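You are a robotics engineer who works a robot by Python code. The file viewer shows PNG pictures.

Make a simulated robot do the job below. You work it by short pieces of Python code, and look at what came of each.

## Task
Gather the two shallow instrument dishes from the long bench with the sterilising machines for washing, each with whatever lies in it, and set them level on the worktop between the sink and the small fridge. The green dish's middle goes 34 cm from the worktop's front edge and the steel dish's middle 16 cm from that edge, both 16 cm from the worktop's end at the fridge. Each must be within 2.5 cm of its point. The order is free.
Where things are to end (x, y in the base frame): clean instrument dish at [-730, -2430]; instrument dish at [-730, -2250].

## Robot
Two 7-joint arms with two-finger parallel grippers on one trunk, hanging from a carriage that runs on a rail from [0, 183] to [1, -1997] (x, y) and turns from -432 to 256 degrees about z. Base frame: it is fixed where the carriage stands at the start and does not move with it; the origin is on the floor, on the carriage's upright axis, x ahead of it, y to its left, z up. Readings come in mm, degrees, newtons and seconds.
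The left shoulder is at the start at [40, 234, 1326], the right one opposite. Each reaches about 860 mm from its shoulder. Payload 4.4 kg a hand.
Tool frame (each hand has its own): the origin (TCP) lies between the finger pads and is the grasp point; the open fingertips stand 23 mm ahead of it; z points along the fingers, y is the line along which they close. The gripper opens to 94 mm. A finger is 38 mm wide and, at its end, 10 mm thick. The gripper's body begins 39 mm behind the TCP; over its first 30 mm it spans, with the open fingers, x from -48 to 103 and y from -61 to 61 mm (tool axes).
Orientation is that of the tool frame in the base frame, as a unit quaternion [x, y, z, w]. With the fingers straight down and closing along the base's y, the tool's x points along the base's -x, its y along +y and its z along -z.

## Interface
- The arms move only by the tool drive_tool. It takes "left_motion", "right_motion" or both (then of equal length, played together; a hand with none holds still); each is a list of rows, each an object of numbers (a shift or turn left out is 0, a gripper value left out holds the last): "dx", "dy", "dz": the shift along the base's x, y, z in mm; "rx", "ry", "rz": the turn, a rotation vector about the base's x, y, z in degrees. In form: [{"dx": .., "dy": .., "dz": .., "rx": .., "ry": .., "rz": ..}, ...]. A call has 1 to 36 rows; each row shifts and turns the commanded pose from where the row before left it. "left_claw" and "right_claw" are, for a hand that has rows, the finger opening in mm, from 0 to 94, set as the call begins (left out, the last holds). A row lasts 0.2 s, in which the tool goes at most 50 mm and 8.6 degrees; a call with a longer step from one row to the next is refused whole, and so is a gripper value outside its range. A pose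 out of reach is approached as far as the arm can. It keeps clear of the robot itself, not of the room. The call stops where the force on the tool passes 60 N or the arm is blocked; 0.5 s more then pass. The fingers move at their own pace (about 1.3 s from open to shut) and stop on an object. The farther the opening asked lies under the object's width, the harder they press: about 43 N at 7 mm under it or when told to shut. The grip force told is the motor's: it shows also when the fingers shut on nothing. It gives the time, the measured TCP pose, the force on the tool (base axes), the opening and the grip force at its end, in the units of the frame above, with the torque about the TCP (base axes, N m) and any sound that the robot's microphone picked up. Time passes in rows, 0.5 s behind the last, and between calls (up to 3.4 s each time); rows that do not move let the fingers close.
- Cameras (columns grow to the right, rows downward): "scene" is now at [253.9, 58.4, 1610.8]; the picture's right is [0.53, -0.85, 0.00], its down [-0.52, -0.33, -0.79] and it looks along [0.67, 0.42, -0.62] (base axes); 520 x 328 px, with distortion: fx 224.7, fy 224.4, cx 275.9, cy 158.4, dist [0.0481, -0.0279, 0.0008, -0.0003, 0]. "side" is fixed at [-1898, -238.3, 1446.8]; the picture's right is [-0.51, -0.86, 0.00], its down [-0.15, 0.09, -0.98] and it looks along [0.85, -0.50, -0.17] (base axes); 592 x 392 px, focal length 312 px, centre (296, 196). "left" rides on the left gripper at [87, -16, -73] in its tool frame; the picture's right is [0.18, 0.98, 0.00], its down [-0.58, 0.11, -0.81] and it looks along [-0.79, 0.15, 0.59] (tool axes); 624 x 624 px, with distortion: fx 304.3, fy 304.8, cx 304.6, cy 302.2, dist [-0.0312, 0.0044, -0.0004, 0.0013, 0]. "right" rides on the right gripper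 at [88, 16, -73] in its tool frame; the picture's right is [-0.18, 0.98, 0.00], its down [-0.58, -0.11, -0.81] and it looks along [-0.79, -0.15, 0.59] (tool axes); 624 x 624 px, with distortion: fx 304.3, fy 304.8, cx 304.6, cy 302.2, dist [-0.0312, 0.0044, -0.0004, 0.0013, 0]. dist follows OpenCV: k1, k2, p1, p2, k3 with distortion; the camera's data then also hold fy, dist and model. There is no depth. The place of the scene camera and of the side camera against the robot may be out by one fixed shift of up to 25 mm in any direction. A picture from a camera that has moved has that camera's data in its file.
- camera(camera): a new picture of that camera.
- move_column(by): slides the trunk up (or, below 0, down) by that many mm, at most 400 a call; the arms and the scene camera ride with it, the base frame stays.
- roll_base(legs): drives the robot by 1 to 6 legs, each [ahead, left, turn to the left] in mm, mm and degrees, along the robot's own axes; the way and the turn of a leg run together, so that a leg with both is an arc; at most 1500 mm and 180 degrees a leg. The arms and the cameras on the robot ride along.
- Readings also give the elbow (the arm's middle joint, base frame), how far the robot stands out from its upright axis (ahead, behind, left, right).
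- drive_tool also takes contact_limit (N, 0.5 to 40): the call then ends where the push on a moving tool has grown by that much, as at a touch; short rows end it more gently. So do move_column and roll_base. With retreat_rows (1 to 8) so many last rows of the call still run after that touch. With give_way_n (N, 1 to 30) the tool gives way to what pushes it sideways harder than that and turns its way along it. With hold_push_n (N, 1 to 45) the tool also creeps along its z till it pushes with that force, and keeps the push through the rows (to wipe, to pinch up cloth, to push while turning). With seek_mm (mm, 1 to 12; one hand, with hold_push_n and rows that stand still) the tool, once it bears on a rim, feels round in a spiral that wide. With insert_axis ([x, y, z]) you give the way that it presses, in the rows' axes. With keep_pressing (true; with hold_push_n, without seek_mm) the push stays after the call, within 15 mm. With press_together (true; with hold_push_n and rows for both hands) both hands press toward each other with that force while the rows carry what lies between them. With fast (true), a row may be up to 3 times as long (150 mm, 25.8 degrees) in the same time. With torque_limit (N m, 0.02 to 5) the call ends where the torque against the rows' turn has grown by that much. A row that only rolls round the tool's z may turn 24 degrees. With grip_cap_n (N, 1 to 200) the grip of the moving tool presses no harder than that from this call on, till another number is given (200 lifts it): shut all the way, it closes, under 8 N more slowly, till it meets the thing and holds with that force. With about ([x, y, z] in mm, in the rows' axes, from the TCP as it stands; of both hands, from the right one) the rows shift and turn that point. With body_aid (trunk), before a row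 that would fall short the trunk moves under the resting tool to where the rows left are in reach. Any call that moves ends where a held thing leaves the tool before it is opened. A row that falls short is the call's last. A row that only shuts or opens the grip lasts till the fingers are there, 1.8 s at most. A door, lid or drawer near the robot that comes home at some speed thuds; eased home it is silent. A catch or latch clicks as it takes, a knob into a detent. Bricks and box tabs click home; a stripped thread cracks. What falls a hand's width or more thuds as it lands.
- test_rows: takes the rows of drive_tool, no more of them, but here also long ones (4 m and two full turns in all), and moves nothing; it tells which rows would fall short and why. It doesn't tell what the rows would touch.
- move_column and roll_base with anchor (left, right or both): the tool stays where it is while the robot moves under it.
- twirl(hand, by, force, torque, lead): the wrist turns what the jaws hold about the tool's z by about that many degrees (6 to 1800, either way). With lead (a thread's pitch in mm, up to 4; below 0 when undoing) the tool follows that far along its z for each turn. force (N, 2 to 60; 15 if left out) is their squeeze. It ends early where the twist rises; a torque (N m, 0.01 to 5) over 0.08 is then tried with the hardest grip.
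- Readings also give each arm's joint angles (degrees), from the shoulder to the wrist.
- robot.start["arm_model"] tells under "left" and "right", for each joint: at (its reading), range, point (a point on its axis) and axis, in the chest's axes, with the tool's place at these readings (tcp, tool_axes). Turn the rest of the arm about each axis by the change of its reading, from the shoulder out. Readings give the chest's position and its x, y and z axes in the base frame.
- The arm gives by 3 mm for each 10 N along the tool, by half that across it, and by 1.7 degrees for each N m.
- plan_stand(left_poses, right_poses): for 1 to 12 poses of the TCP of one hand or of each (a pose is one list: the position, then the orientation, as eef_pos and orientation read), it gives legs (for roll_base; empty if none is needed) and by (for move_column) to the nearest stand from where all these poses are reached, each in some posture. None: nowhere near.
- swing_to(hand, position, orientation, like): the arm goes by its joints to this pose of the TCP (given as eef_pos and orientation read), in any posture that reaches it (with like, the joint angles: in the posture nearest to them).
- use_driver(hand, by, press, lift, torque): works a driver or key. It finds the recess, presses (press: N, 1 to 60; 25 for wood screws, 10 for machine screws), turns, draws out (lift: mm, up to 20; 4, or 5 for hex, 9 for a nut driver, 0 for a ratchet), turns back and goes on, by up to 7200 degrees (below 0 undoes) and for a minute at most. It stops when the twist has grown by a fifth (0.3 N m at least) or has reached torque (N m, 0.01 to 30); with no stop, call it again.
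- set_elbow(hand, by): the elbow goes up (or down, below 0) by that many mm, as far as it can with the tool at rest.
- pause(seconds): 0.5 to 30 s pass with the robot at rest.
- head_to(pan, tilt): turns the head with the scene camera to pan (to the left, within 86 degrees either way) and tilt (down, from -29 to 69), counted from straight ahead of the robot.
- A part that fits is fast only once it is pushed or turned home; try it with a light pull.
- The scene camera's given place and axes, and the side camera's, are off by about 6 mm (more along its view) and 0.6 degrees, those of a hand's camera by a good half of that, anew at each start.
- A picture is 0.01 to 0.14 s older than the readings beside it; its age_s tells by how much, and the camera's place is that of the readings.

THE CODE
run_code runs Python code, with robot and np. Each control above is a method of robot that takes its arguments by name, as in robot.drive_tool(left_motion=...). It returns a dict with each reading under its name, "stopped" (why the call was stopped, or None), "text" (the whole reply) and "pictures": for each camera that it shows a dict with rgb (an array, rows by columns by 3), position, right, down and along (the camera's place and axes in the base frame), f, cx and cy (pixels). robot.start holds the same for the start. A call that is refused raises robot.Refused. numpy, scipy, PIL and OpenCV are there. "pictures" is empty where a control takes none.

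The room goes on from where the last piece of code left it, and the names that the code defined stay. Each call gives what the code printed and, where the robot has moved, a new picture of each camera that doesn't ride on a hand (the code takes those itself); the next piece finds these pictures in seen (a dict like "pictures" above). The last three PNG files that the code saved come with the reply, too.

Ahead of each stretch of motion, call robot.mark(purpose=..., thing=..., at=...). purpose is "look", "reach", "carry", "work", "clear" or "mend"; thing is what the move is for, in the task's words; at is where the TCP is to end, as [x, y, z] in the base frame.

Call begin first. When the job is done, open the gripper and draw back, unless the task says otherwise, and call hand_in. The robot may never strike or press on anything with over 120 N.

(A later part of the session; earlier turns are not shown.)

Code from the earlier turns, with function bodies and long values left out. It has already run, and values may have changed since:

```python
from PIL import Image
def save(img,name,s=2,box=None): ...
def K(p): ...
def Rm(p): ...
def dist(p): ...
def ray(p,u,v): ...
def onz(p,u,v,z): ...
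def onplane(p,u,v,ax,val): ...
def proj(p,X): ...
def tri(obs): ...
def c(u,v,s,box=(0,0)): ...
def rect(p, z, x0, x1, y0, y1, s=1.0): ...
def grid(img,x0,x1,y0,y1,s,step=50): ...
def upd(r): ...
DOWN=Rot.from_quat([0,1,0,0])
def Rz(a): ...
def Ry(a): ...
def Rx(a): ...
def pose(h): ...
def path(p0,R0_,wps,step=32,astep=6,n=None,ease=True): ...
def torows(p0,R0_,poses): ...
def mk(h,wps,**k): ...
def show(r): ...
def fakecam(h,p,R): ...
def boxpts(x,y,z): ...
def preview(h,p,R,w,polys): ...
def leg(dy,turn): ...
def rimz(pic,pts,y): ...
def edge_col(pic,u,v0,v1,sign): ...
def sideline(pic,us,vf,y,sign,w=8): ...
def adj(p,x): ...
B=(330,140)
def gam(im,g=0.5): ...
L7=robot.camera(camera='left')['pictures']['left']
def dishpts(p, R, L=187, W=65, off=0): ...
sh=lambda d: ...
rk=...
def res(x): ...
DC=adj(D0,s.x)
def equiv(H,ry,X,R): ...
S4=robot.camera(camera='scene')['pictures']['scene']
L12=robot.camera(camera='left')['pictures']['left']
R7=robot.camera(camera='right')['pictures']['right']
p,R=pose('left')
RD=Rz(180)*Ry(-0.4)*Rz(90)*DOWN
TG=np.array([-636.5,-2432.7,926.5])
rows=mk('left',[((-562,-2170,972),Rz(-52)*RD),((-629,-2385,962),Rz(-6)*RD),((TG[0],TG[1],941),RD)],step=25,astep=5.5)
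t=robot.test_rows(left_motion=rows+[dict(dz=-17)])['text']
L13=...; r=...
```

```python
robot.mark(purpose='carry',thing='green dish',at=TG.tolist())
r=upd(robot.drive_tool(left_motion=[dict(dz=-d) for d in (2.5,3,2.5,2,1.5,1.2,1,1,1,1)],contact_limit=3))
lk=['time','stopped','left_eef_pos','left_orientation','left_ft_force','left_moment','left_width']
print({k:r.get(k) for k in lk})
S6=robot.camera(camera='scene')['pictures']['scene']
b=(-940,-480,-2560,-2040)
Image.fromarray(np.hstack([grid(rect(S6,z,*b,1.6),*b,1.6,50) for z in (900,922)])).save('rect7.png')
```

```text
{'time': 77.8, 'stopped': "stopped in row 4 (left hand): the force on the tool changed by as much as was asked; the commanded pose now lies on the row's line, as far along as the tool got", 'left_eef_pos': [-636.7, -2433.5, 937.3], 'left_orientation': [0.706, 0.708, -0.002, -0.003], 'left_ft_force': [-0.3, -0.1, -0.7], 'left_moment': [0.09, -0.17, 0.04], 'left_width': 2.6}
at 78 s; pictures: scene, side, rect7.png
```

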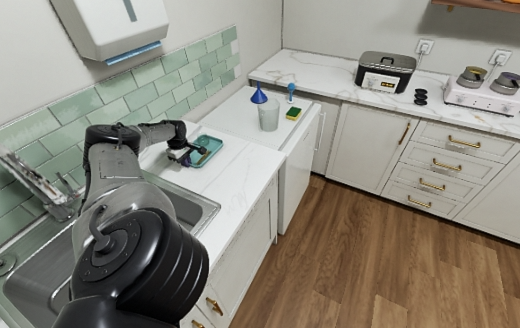

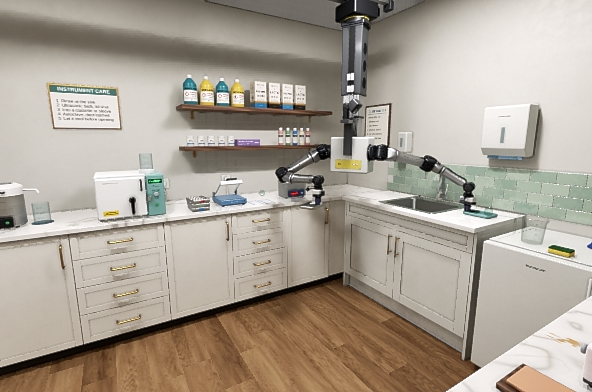

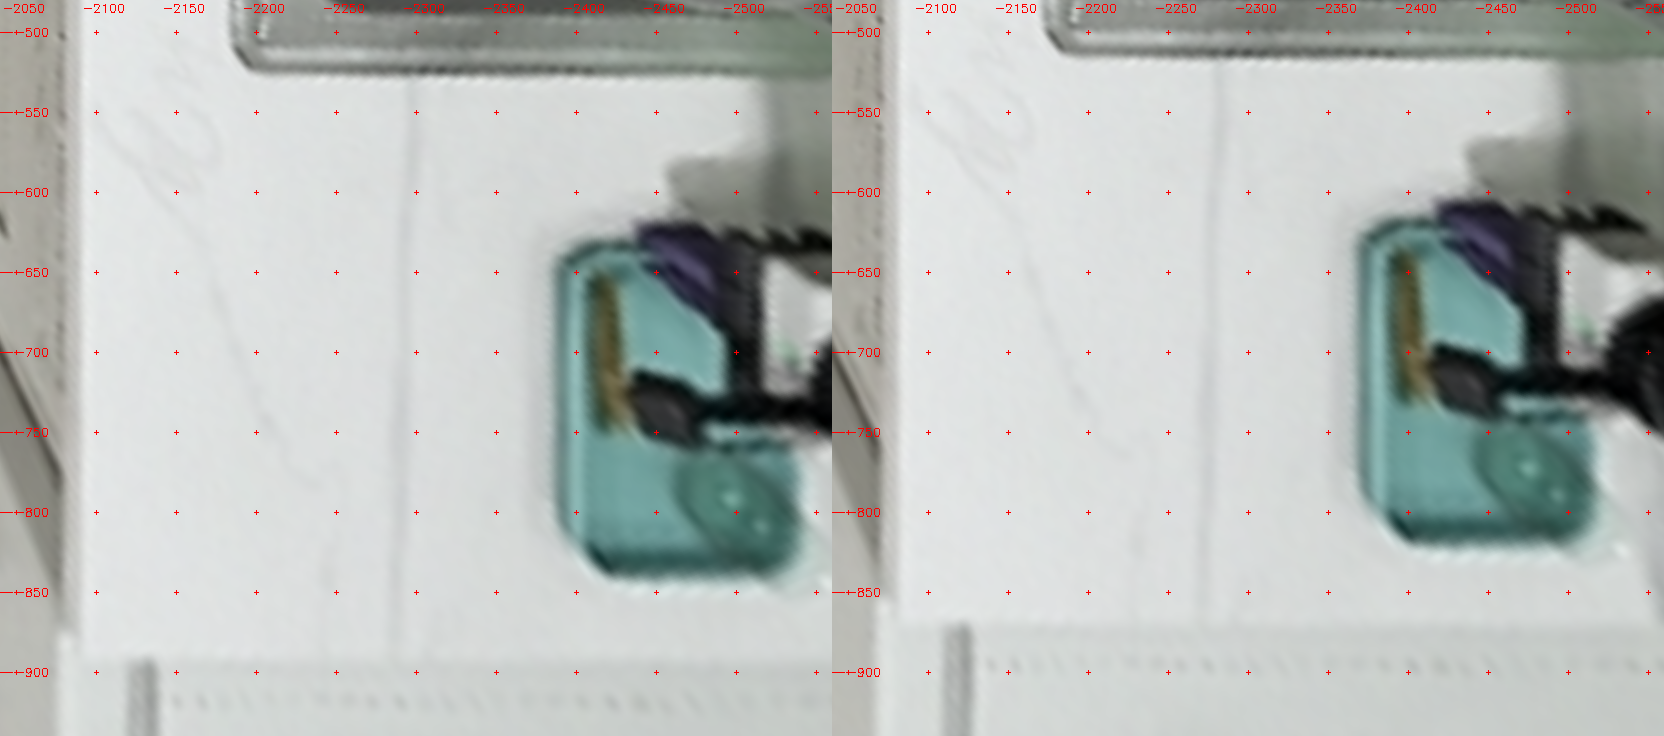

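```python
L14=robot.camera(camera='left')['pictures']['left']
save(np.hstack([gam(L7['rgb'],1)[:400,:420],gam(L14['rgb'],2.0)[:400,:420]]),'l14.png',2.2)
for z in (900,910,913):
    print(z,'sink rim',[onz(L13,*c(u,v,1.5),z+3)[:2].round() for u,v in [(930,228),(610,545)]],'wall foot',onz(L13,*c(30,600,1.5),z+3)[:2].round())
print(tri([(L13,*c(888,632,1.5)),(S4,*c(180,640,3))]))
```

```text
900 sink rim [array([ -529., -2377.]), array([ -526., -2560.])] wall foot [ -918. -2747.]
910 sink rim [array([ -540., -2374.]), array([ -537., -2540.])] wall foot [ -894. -2711.]
913 sink rim [array([ -543., -2373.]), array([ -541., -2534.])] wall foot [ -887. -2700.]
(array([ -241.4, -2651.5,   916.5]), array([3.7, 3.7]))
at 78 s; pictures: l14.png
```

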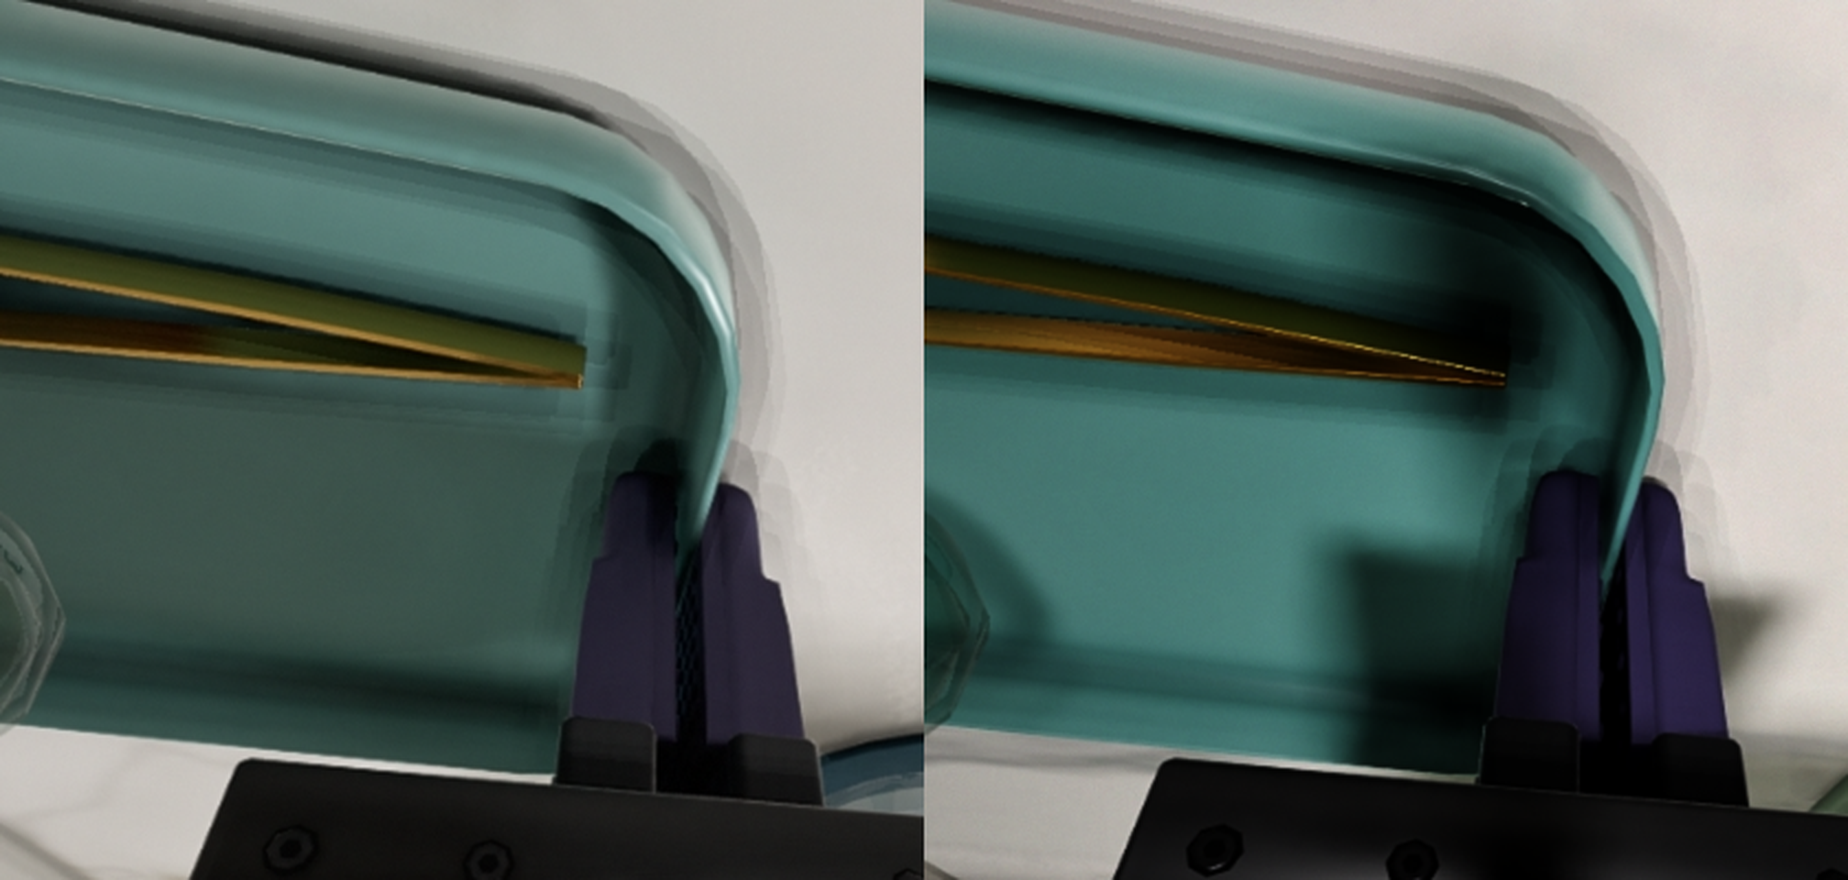

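```python
p,R=pose('left')
robot.mark(purpose='clear',thing='green dish',at=[-445,-1935,978])
ps=path(p,R,[((p[0],p[1]+2,975),RD),((-622,-2370,1000),Rz(-6)*RD),((-560,-2170,995),Rz(-42)*RD),((-448,-1935,976),Rz(-95)*RD)],step=34,astep=7)
rows=torows(p,R,ps); t=robot.test_rows(left_motion=rows)['text']; print(len(rows),t); print(np.round([q for q,_ in ps[:7]]))
if t.startswith('every'):
    r=upd(robot.drive_tool(left_motion=[dict(dz=0)],left_claw=26)); print({k:r.get(k) for k in lk})
    L15=robot.camera(camera='left')['pictures']['left']
    r=robot.drive_tool(left_motion=rows,left_claw=94); show(r)
    S7=robot.camera(camera='scene')['pictures']['scene']; save(S7['rgb'],'s7.png',3)
    save(L15['rgb'],'l15.png',1.3)
```

```text
24 every row is in reach
[[ -637. -2433.   941.]
 [ -637. -2433.   951.]
 [ -637. -2433.   965.]
 [ -637. -2430.   978.]
 [ -633. -2414.   990.]
 [ -625. -2383.   999.]
 [ -617. -2351.  1000.]]
{'time': 78.8, 'stopped': None, 'left_eef_pos': [-635.6, -2433.4, 936.5], 'left_orientation': [0.706, 0.708, -0.002, -0.003], 'left_ft_force': [-0.2, -0.2, 0.0], 'left_moment': [-0.03, 0.01, 0.01], 'left_width': 26.3}
time: 84.0
left_eef_pos: [-447.9, -1935.7, 975.0]
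left_orientation: [0.999, -0.043, 0.0, -0.002]
left_ft_force: [-0.3, -1.1, -0.3]
left_moment: [0.01, 0.01, 0.04]
left_width: 93.9
left_grasp_force: 0.1
left_joint angles: [77.5, 98.7, -129.3, 139.1, 47.2, -57.2, 107.8]
left_elbow: [-527.4, -2186.4, 1330.7]
right_eef_pos: [8.9, -1570.7, 975.4]
right_orientation: [0.965, 0.262, -0.003, -0.006]
right_ft_force: [-0.3, 1.2, -1.5]
right_moment: [-0.1, -0.1, -0.02]
right_width: 2.6
right_grasp_force: 43.1
right_joint angles: [48.3, 47.8, -90.5, 137.7, 47.3, -89.6, -0.2]
right_elbow: [301.2, -1427.9, 1157.6]
left joints allow a turn about the tool's z of: [280.0, -70.0]
trunk travel left (down, up): [-475.0, 295.0]
robot x, y, heading: [-0.4, -1885.8, 120.0]
stands out: [334.0, 94.0, 683.0, 557.0]
chest position: [-0.0, -1885.0, 1342.6]
chest axes: [[-0.5012, 0.8653, -0.0001], [-0.8653, -0.5012, 0.0], [-0.0001, 0.0001, 1.0]]
head pan, tilt: [85.9, 43.9]
at 84 s; pictures: scene, side, s7.png, l15.png
```

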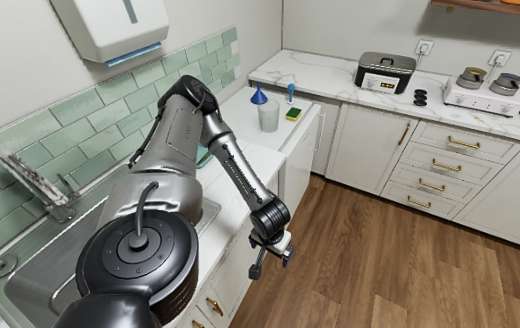

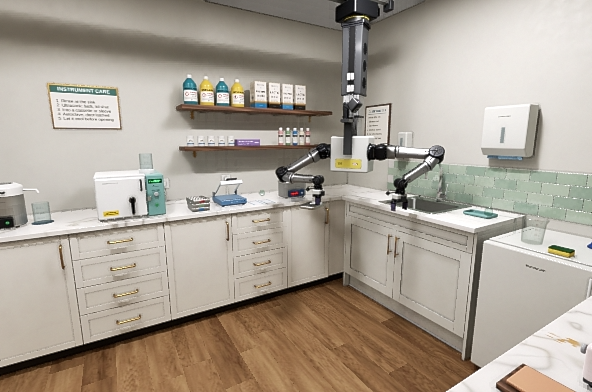

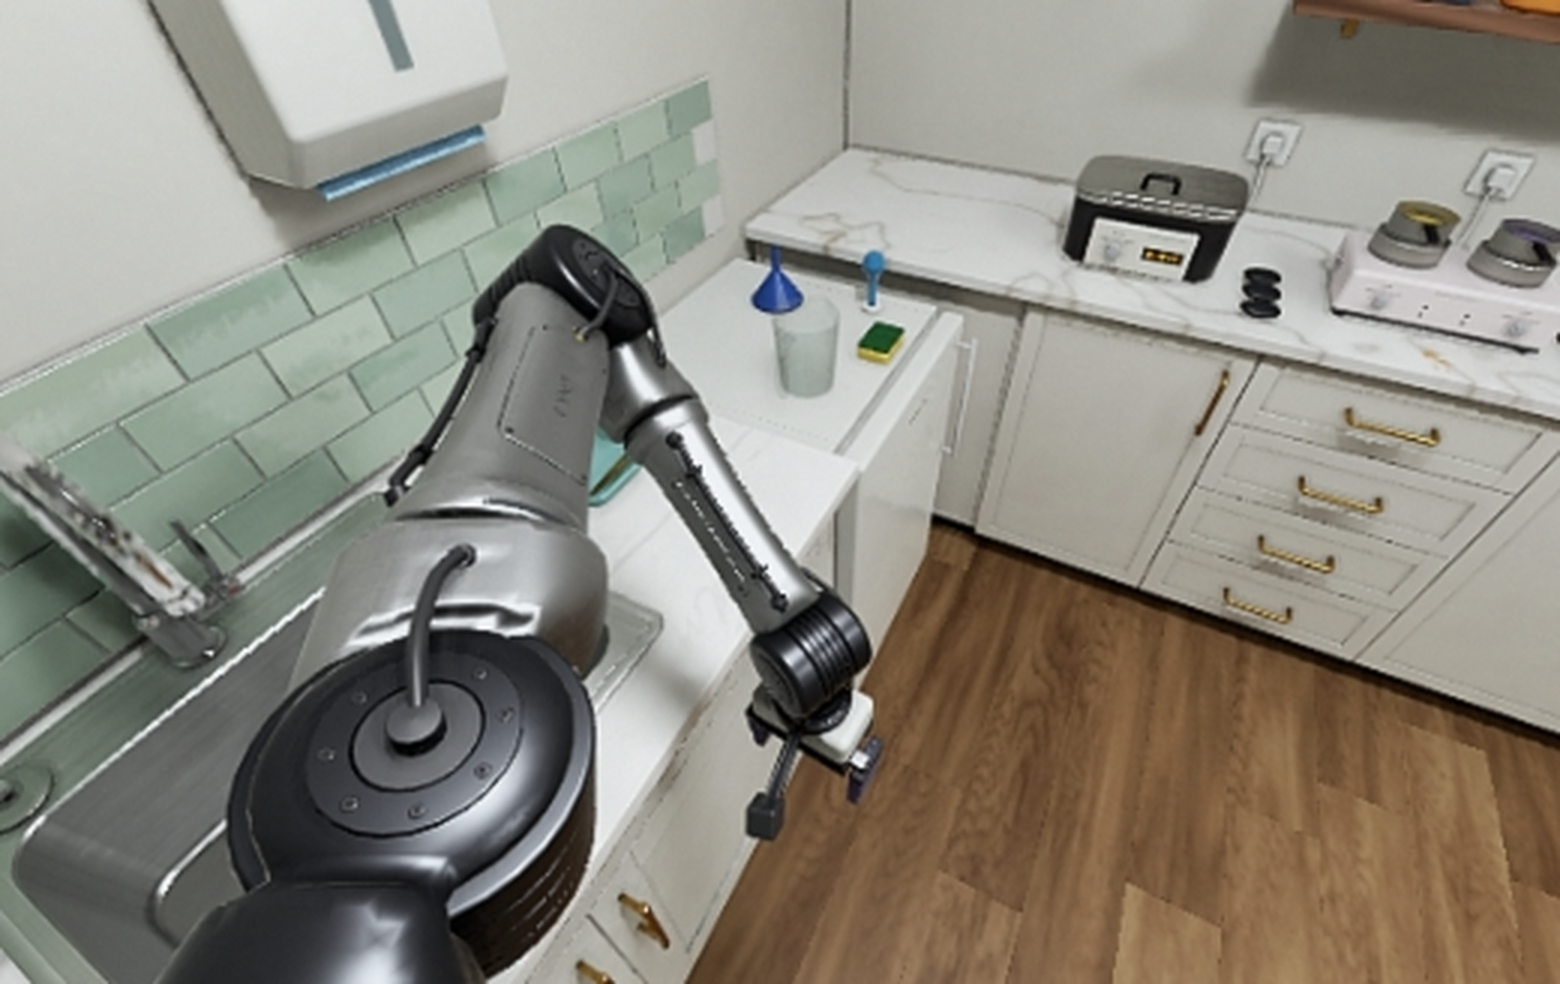

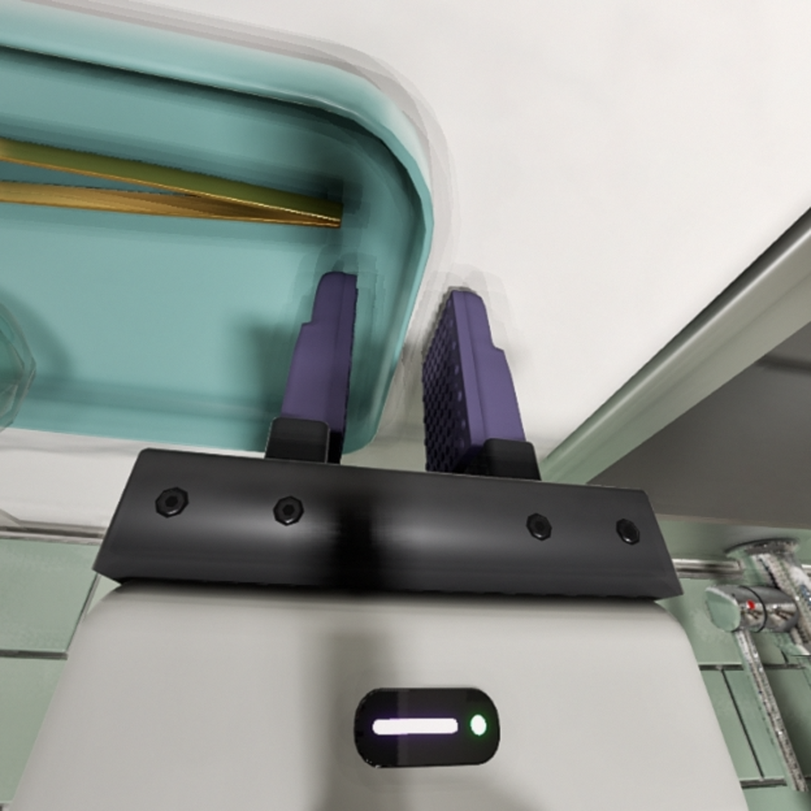

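```python
RE=Rz(180)*Ry(-0.2)*Rz(90)*DOWN
TS=np.array([-636.3,-2250.5,936.5])
for H,ry in [(245,-1811),(250,-1811)]:
    w=[equiv(H,ry,(-500,-2170,975),Rz(25)*RE),equiv(H,ry,(TS[0],TS[1],945),RE)]
    rows=mk('right',w,step=30,astep=6)+[dict(dz=-14)]
    t=robot.test_rows(right_motion=rows)['text']; print(H,ry,t)
if t.startswith('every'):
    l1=leg(75,22); robot.mark(purpose='carry',thing='steel dish',at=[-250,-2007,975])
    r=robot.roll_base(legs=[l1,[0,0,108]]); show(r)
    robot.mark(purpose='look',thing='worktop between the sink and the small fridge',at=[-250,-2007,975])
    r=upd(robot.head_to(pan=-42,tilt=46))
    S8=robot.camera(camera='scene')['pictures']['scene']; save(S8['rgb'],'s8.png',3)
    R8=robot.camera(camera='right')['pictures']['right']; save(R8['rgb'],'r8.png',1.3)
```

```text
245 -1811 every row is in reach
250 -1811 every row is in reach
time: 89.9
left_eef_pos: [325.9, -2122.4, 975.1]
left_orientation: [0.462, 0.887, -0.002, -0.002]
left_ft_force: [-0.7, 0.6, 0.1]
left_moment: [-0.02, 0.02, 0.02]
left_width: 93.9
left_grasp_force: 0.1
left_joint angles: [77.5, 98.8, -129.3, 139.1, 47.2, -57.1, 107.8]
left_elbow: [571.8, -2024.6, 1332.3]
right_eef_pos: [-246.7, -2007.2, 976.0]
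right_orientation: [0.171, 0.985, -0.007, 0.0]
right_ft_force: [0.4, -0.3, -1.9]
right_moment: [0.13, -0.06, 0.02]
right_width: 2.6
right_grasp_force: 42.7
right_joint angles: [48.3, 47.8, -90.5, 137.7, 47.3, -89.6, -0.2]
right_elbow: [-544.8, -1871.8, 1158.2]
trunk travel left (down, up): [-480.0, 290.0]
robot x, y, heading: [2.7, -1812.1, -109.9]
stands out: [334.0, 94.0, 683.0, 557.0]
chest position: [1.9, -1810.5, 1343.3]
chest axes: [[-0.3438, -0.9391, -0.0001], [0.9391, -0.3438, 0.0001], [-0.0002, 0.0, 1.0]]
head pan, tilt: [85.9, 43.9]
at 92 s; pictures: scene, side, s8.png, r8.png
```

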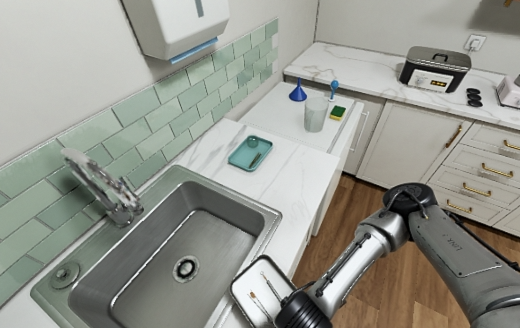

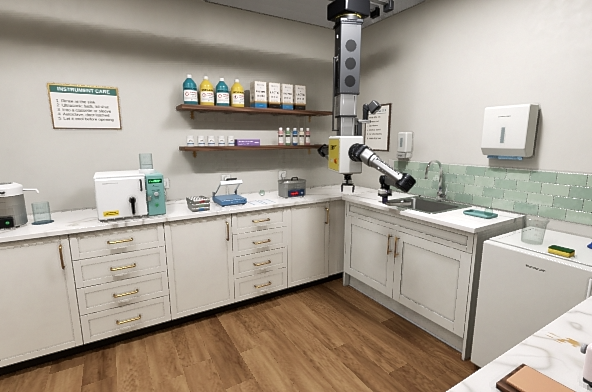

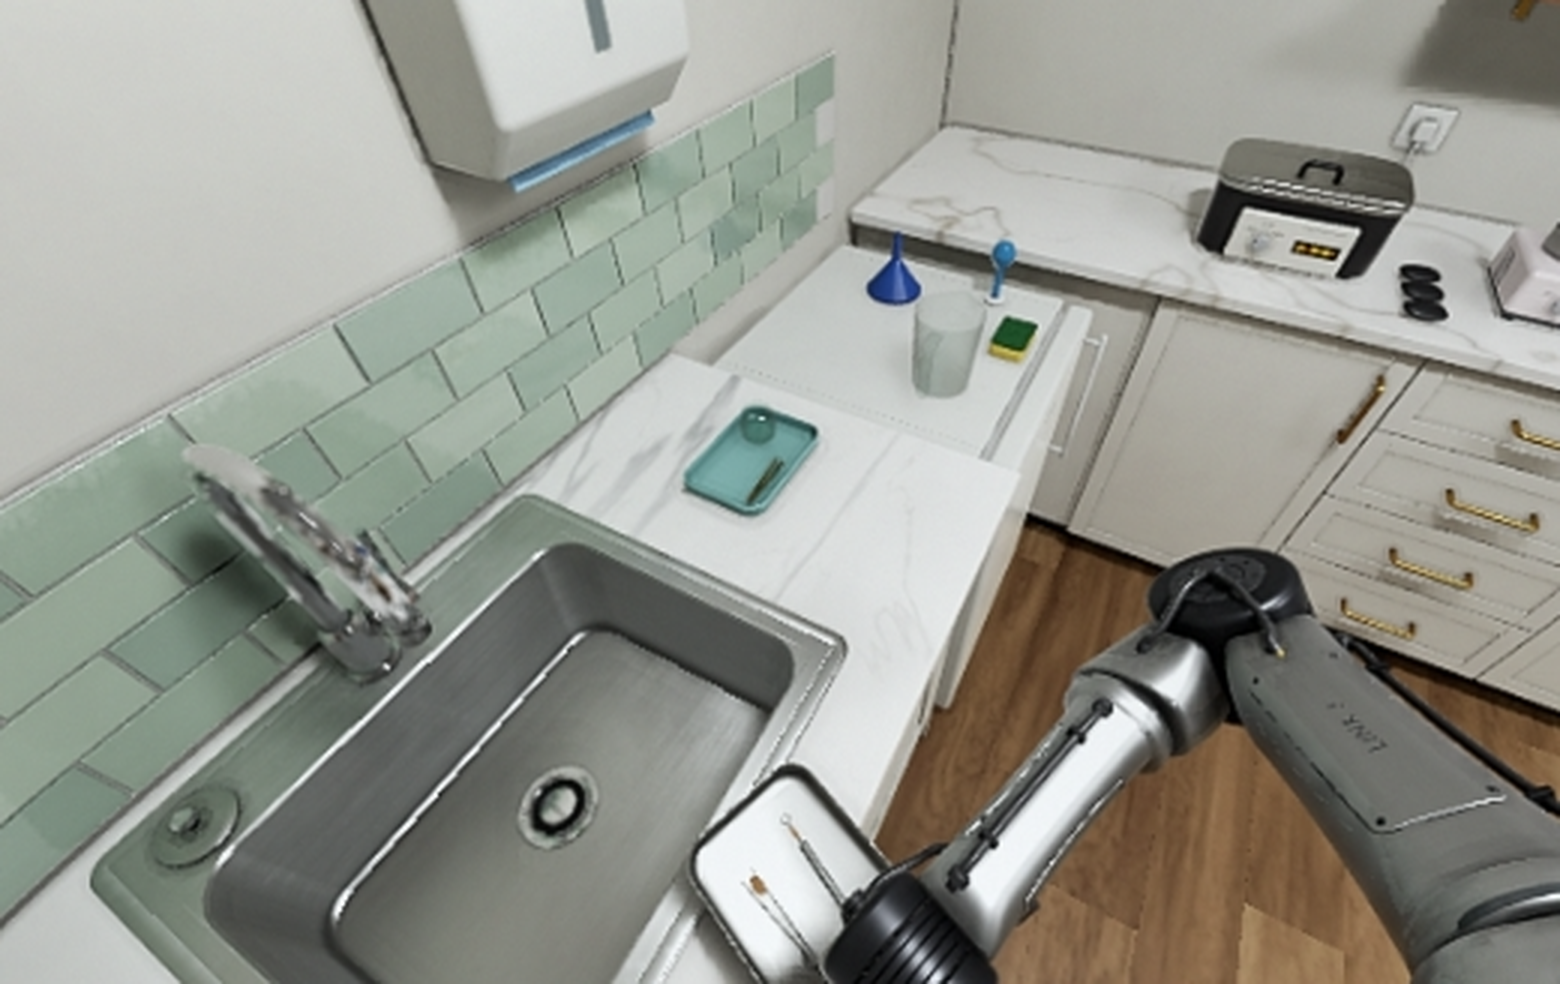

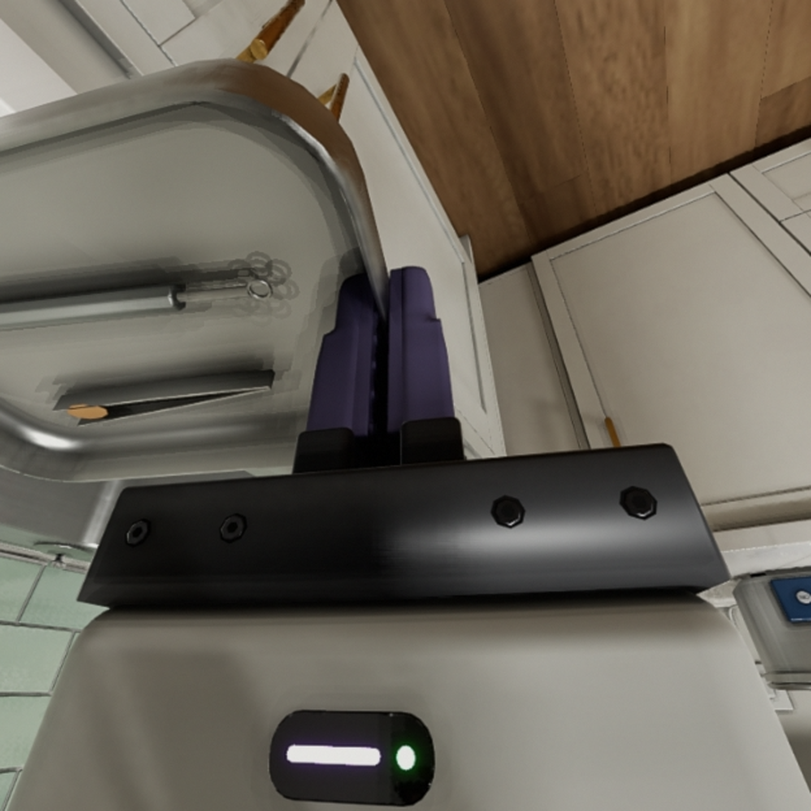

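```python
b=(-940,-480,-2560,-2040)
Image.fromarray(np.hstack([grid(rect(S8,z,*b,1.8),*b,1.8,50) for z in (910,932)])).save('rect8.png')
wps=[((-470,-2135,978),Rz(24)*RE),((-610,-2232,966),Rz(3)*RE),((TS[0],TS[1],947),RE)]
p,R=pose('right'); ps=path(p,R,wps,step=25,astep=5.5)
print('least y of steel dish',min(dishpts(q,Q,190)[:,1].min() for q,Q in ps))
rows=torows(p,R,ps); t=robot.test_rows(right_motion=rows+[dict(dz=-13)])['text']; print(len(rows),t)
if t.startswith('every'):
    robot.mark(purpose='carry',thing='steel dish',at=TS.tolist())
    r=robot.drive_tool(right_motion=rows); show(r)
    R9=robot.camera(camera='right')['pictures']['right']; save(R9['rgb'],'r9.png',1.5)
```

```text
least y of steel dish -2315.5
26 every row is in reach
time: 98.2
left_eef_pos: [325.6, -2122.5, 975.0]
left_orientation: [0.462, 0.887, -0.002, -0.002]
left_ft_force: [-0.1, -0.3, -0.1]
left_moment: [-0.03, 0.04, -0.01]
left_width: 93.9
left_grasp_force: 0.1
left_joint angles: [77.6, 99.0, -129.0, 139.3, 47.6, -57.5, 107.5]
left_elbow: [571.3, -2022.6, 1327.1]
right_eef_pos: [-635.2, -2250.8, 947.3]
right_orientation: [0.708, 0.706, -0.001, -0.001]
right_ft_force: [0.2, -0.6, -1.3]
right_moment: [-0.01, -0.13, -0.02]
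right_width: 2.6
right_grasp_force: 43.0
right_joint angles: [61.2, 38.6, -70.2, 45.6, 73.1, -75.2, -14.6]
right_elbow: [-527.9, -1955.9, 1198.0]
right joints allow a turn about the tool's z of: [190.0, -150.0]
trunk travel left (down, up): [-480.0, 290.0]
robot x, y, heading: [2.7, -1812.1, -109.9]
stands out: [682.0, 94.0, 683.0, 524.0]
chest position: [1.1, -1810.0, 1341.0]
chest axes: [[-0.3444, -0.9388, -0.0002], [0.9388, -0.3444, 0.0001], [-0.0001, -0.0002, 1.0]]
head pan, tilt: [-42.0, 46.0]
at 98 s; pictures: scene, side, rect8.png, r9.png
```

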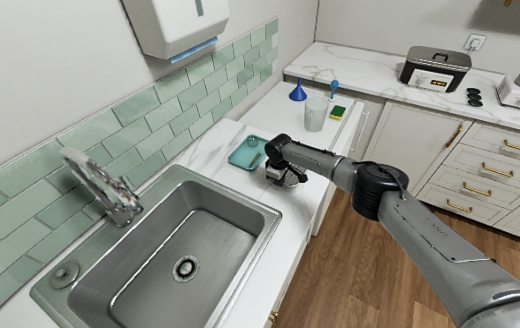

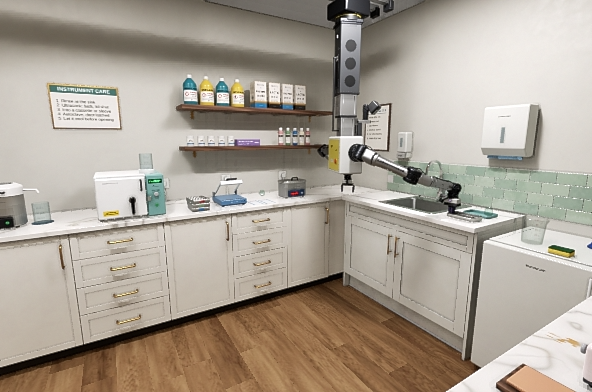

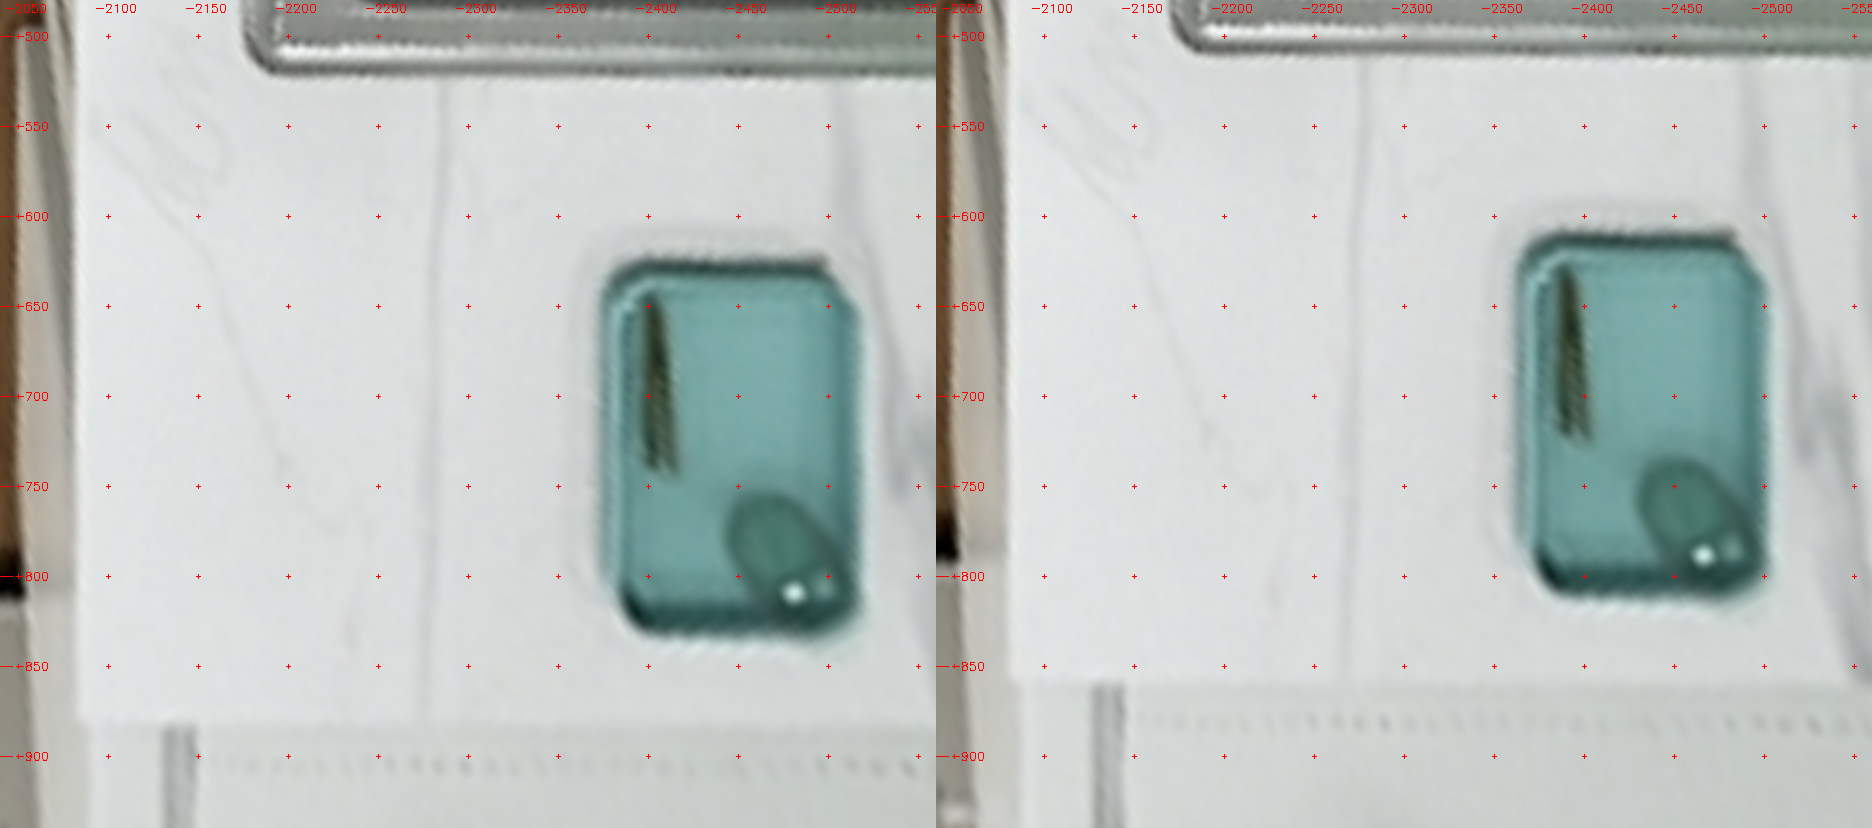

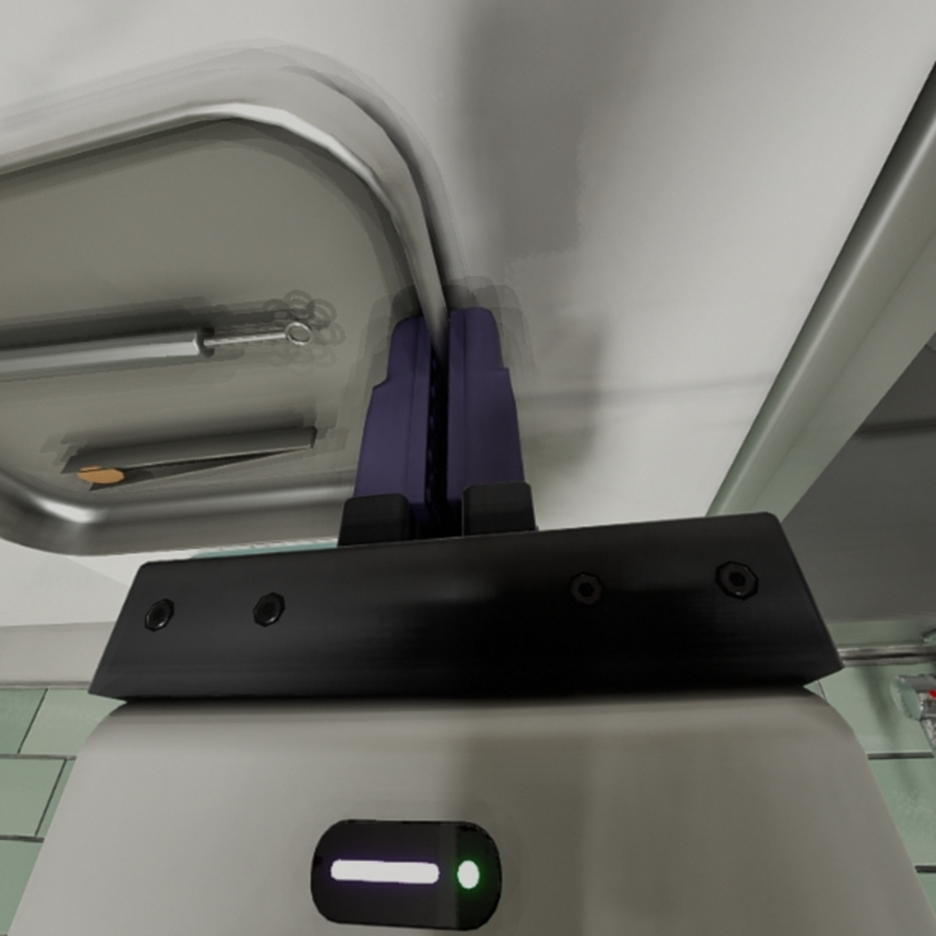

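```python
rows=[dict(dz=-d,dy=y) for d,y in ((2,1),(2.5,1.2),(2,0.8),(1.5,0),(1.2,0),(1,0),(1,0),(1,0),(1,0))]
robot.mark(purpose='carry',thing='steel dish',at=[-635.5,-2248,936.5])
r=upd(robot.drive_tool(right_motion=rows,contact_limit=3)); print({k:r.get(k) for k in rk})
```

```text
{'time': 100.3, 'stopped': "stopped in row 8 (right hand): the force on the tool changed by as much as was asked; the commanded pose now lies on the row's line, as far along as the tool got", 'right_eef_pos': [-637.5, -2247.0, 937.0], 'right_orientation': [0.708, 0.706, -0.002, 0.0], 'right_ft_force': [-0.5, -1.3, 0.0], 'right_mean force': None, 'right_moment': [-0.09, -0.11, 0.02], 'right_width': 2.6, 'right_grasp_force': 43.2}
at 100 s; pictures: scene, side
```

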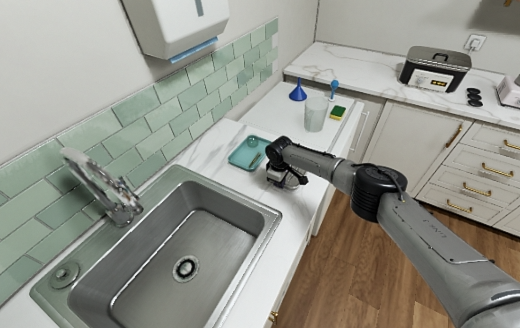

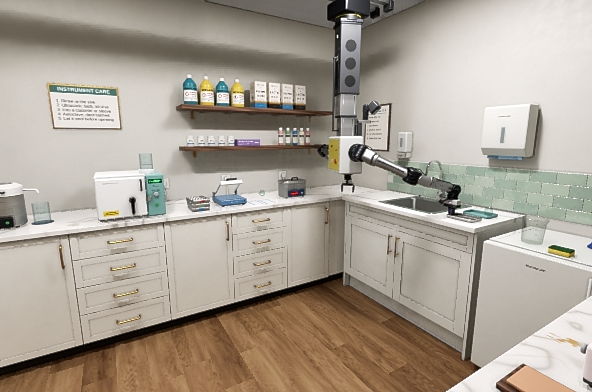

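```python
robot.mark(purpose='clear',thing='steel dish',at=[-380,-2020,1040])
r=upd(robot.drive_tool(right_motion=[dict(dz=0)],right_claw=24)); print({k:r.get(k) for k in rk})
r=upd(robot.drive_tool(right_motion=[dict(dz=d) for d in (6,14,16,10)])); print({k:r.get(k) for k in rk})
R10=robot.camera(camera='right')['pictures']['right']; save(R10['rgb'],'r10.png',1.5)
rows=mk('right',[((-590,-2205,1012),Rz(6)*RE),((-380,-2020,1040),Rz(40)*RE)],step=36,astep=7)
t=robot.test_rows(right_motion=rows)['text']; print(len(rows),t)
if t.startswith('every'):
    r=robot.drive_tool(right_motion=rows,right_claw=94); show(r)
    S9=robot.camera(camera='scene')['pictures']['scene']
    save(S9['rgb'],'s9.png',8,(190,105,360,215))
    Image.fromarray(np.hstack([grid(rect(S9,z,*b,1.8),*b,1.8,50) for z in (910,932)])).save('rect9.png')
```

```text
{'time': 101.0, 'stopped': None, 'right_eef_pos': [-637.5, -2246.9, 936.9], 'right_orientation': [0.708, 0.706, -0.002, 0.0], 'right_ft_force': [-0.9, 0.2, 0.2], 'right_mean force': [-0.01, 0.41, 0.25], 'right_moment': [0.0, 0.0, -0.01], 'right_width': 24.7, 'right_grasp_force': 0.2}
{'time': 102.2, 'stopped': None, 'right_eef_pos': [-636.2, -2248.0, 984.6], 'right_orientation': [0.708, 0.706, -0.003, -0.001], 'right_ft_force': [-0.2, -0.9, -0.7], 'right_mean force': None, 'right_moment': [0.02, 0.01, 0.04], 'right_width': 24.7, 'right_grasp_force': 0.0}
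14 every row is in reach
time: 105.4
left_eef_pos: [325.4, -2122.6, 975.0]
left_orientation: [0.462, 0.887, -0.002, -0.002]
left_ft_force: [0.5, -0.4, -0.1]
left_moment: [-0.03, -0.04, 0.02]
left_width: 93.9
left_grasp_force: 0.1
left_joint angles: [81.2, 101.7, -129.3, 141.0, 50.1, -60.4, 104.7]
left_elbow: [573.0, -2004.9, 1314.2]
right_eef_pos: [-380.6, -2020.3, 1038.8]
right_orientation: [0.424, 0.906, -0.001, -0.003]
right_ft_force: [0.5, 0.2, -0.9]
right_moment: [0.02, 0.02, -0.01]
right_width: 93.9
right_grasp_force: 0.1
right_joint angles: [50.5, 68.5, -72.0, 137.1, 66.5, -87.5, 6.9]
right_elbow: [-596.9, -1774.7, 1229.8]
right joints allow a turn about the tool's z of: [170.0, -180.0]
trunk travel left (down, up): [-464.0, 306.0]
robot x, y, heading: [2.7, -1812.1, -109.9]
stands out: [390.0, 96.0, 682.0, 642.0]
chest position: [1.4, -1811.2, 1326.1]
chest axes: [[-0.3444, -0.9388, 0.0], [0.9388, -0.3444, 0.0], [0.0, 0.0, 1.0]]
head pan, tilt: [-42.0, 46.0]
at 105 s; pictures: scene, side, r10.png, s9.png, rect9.png
```

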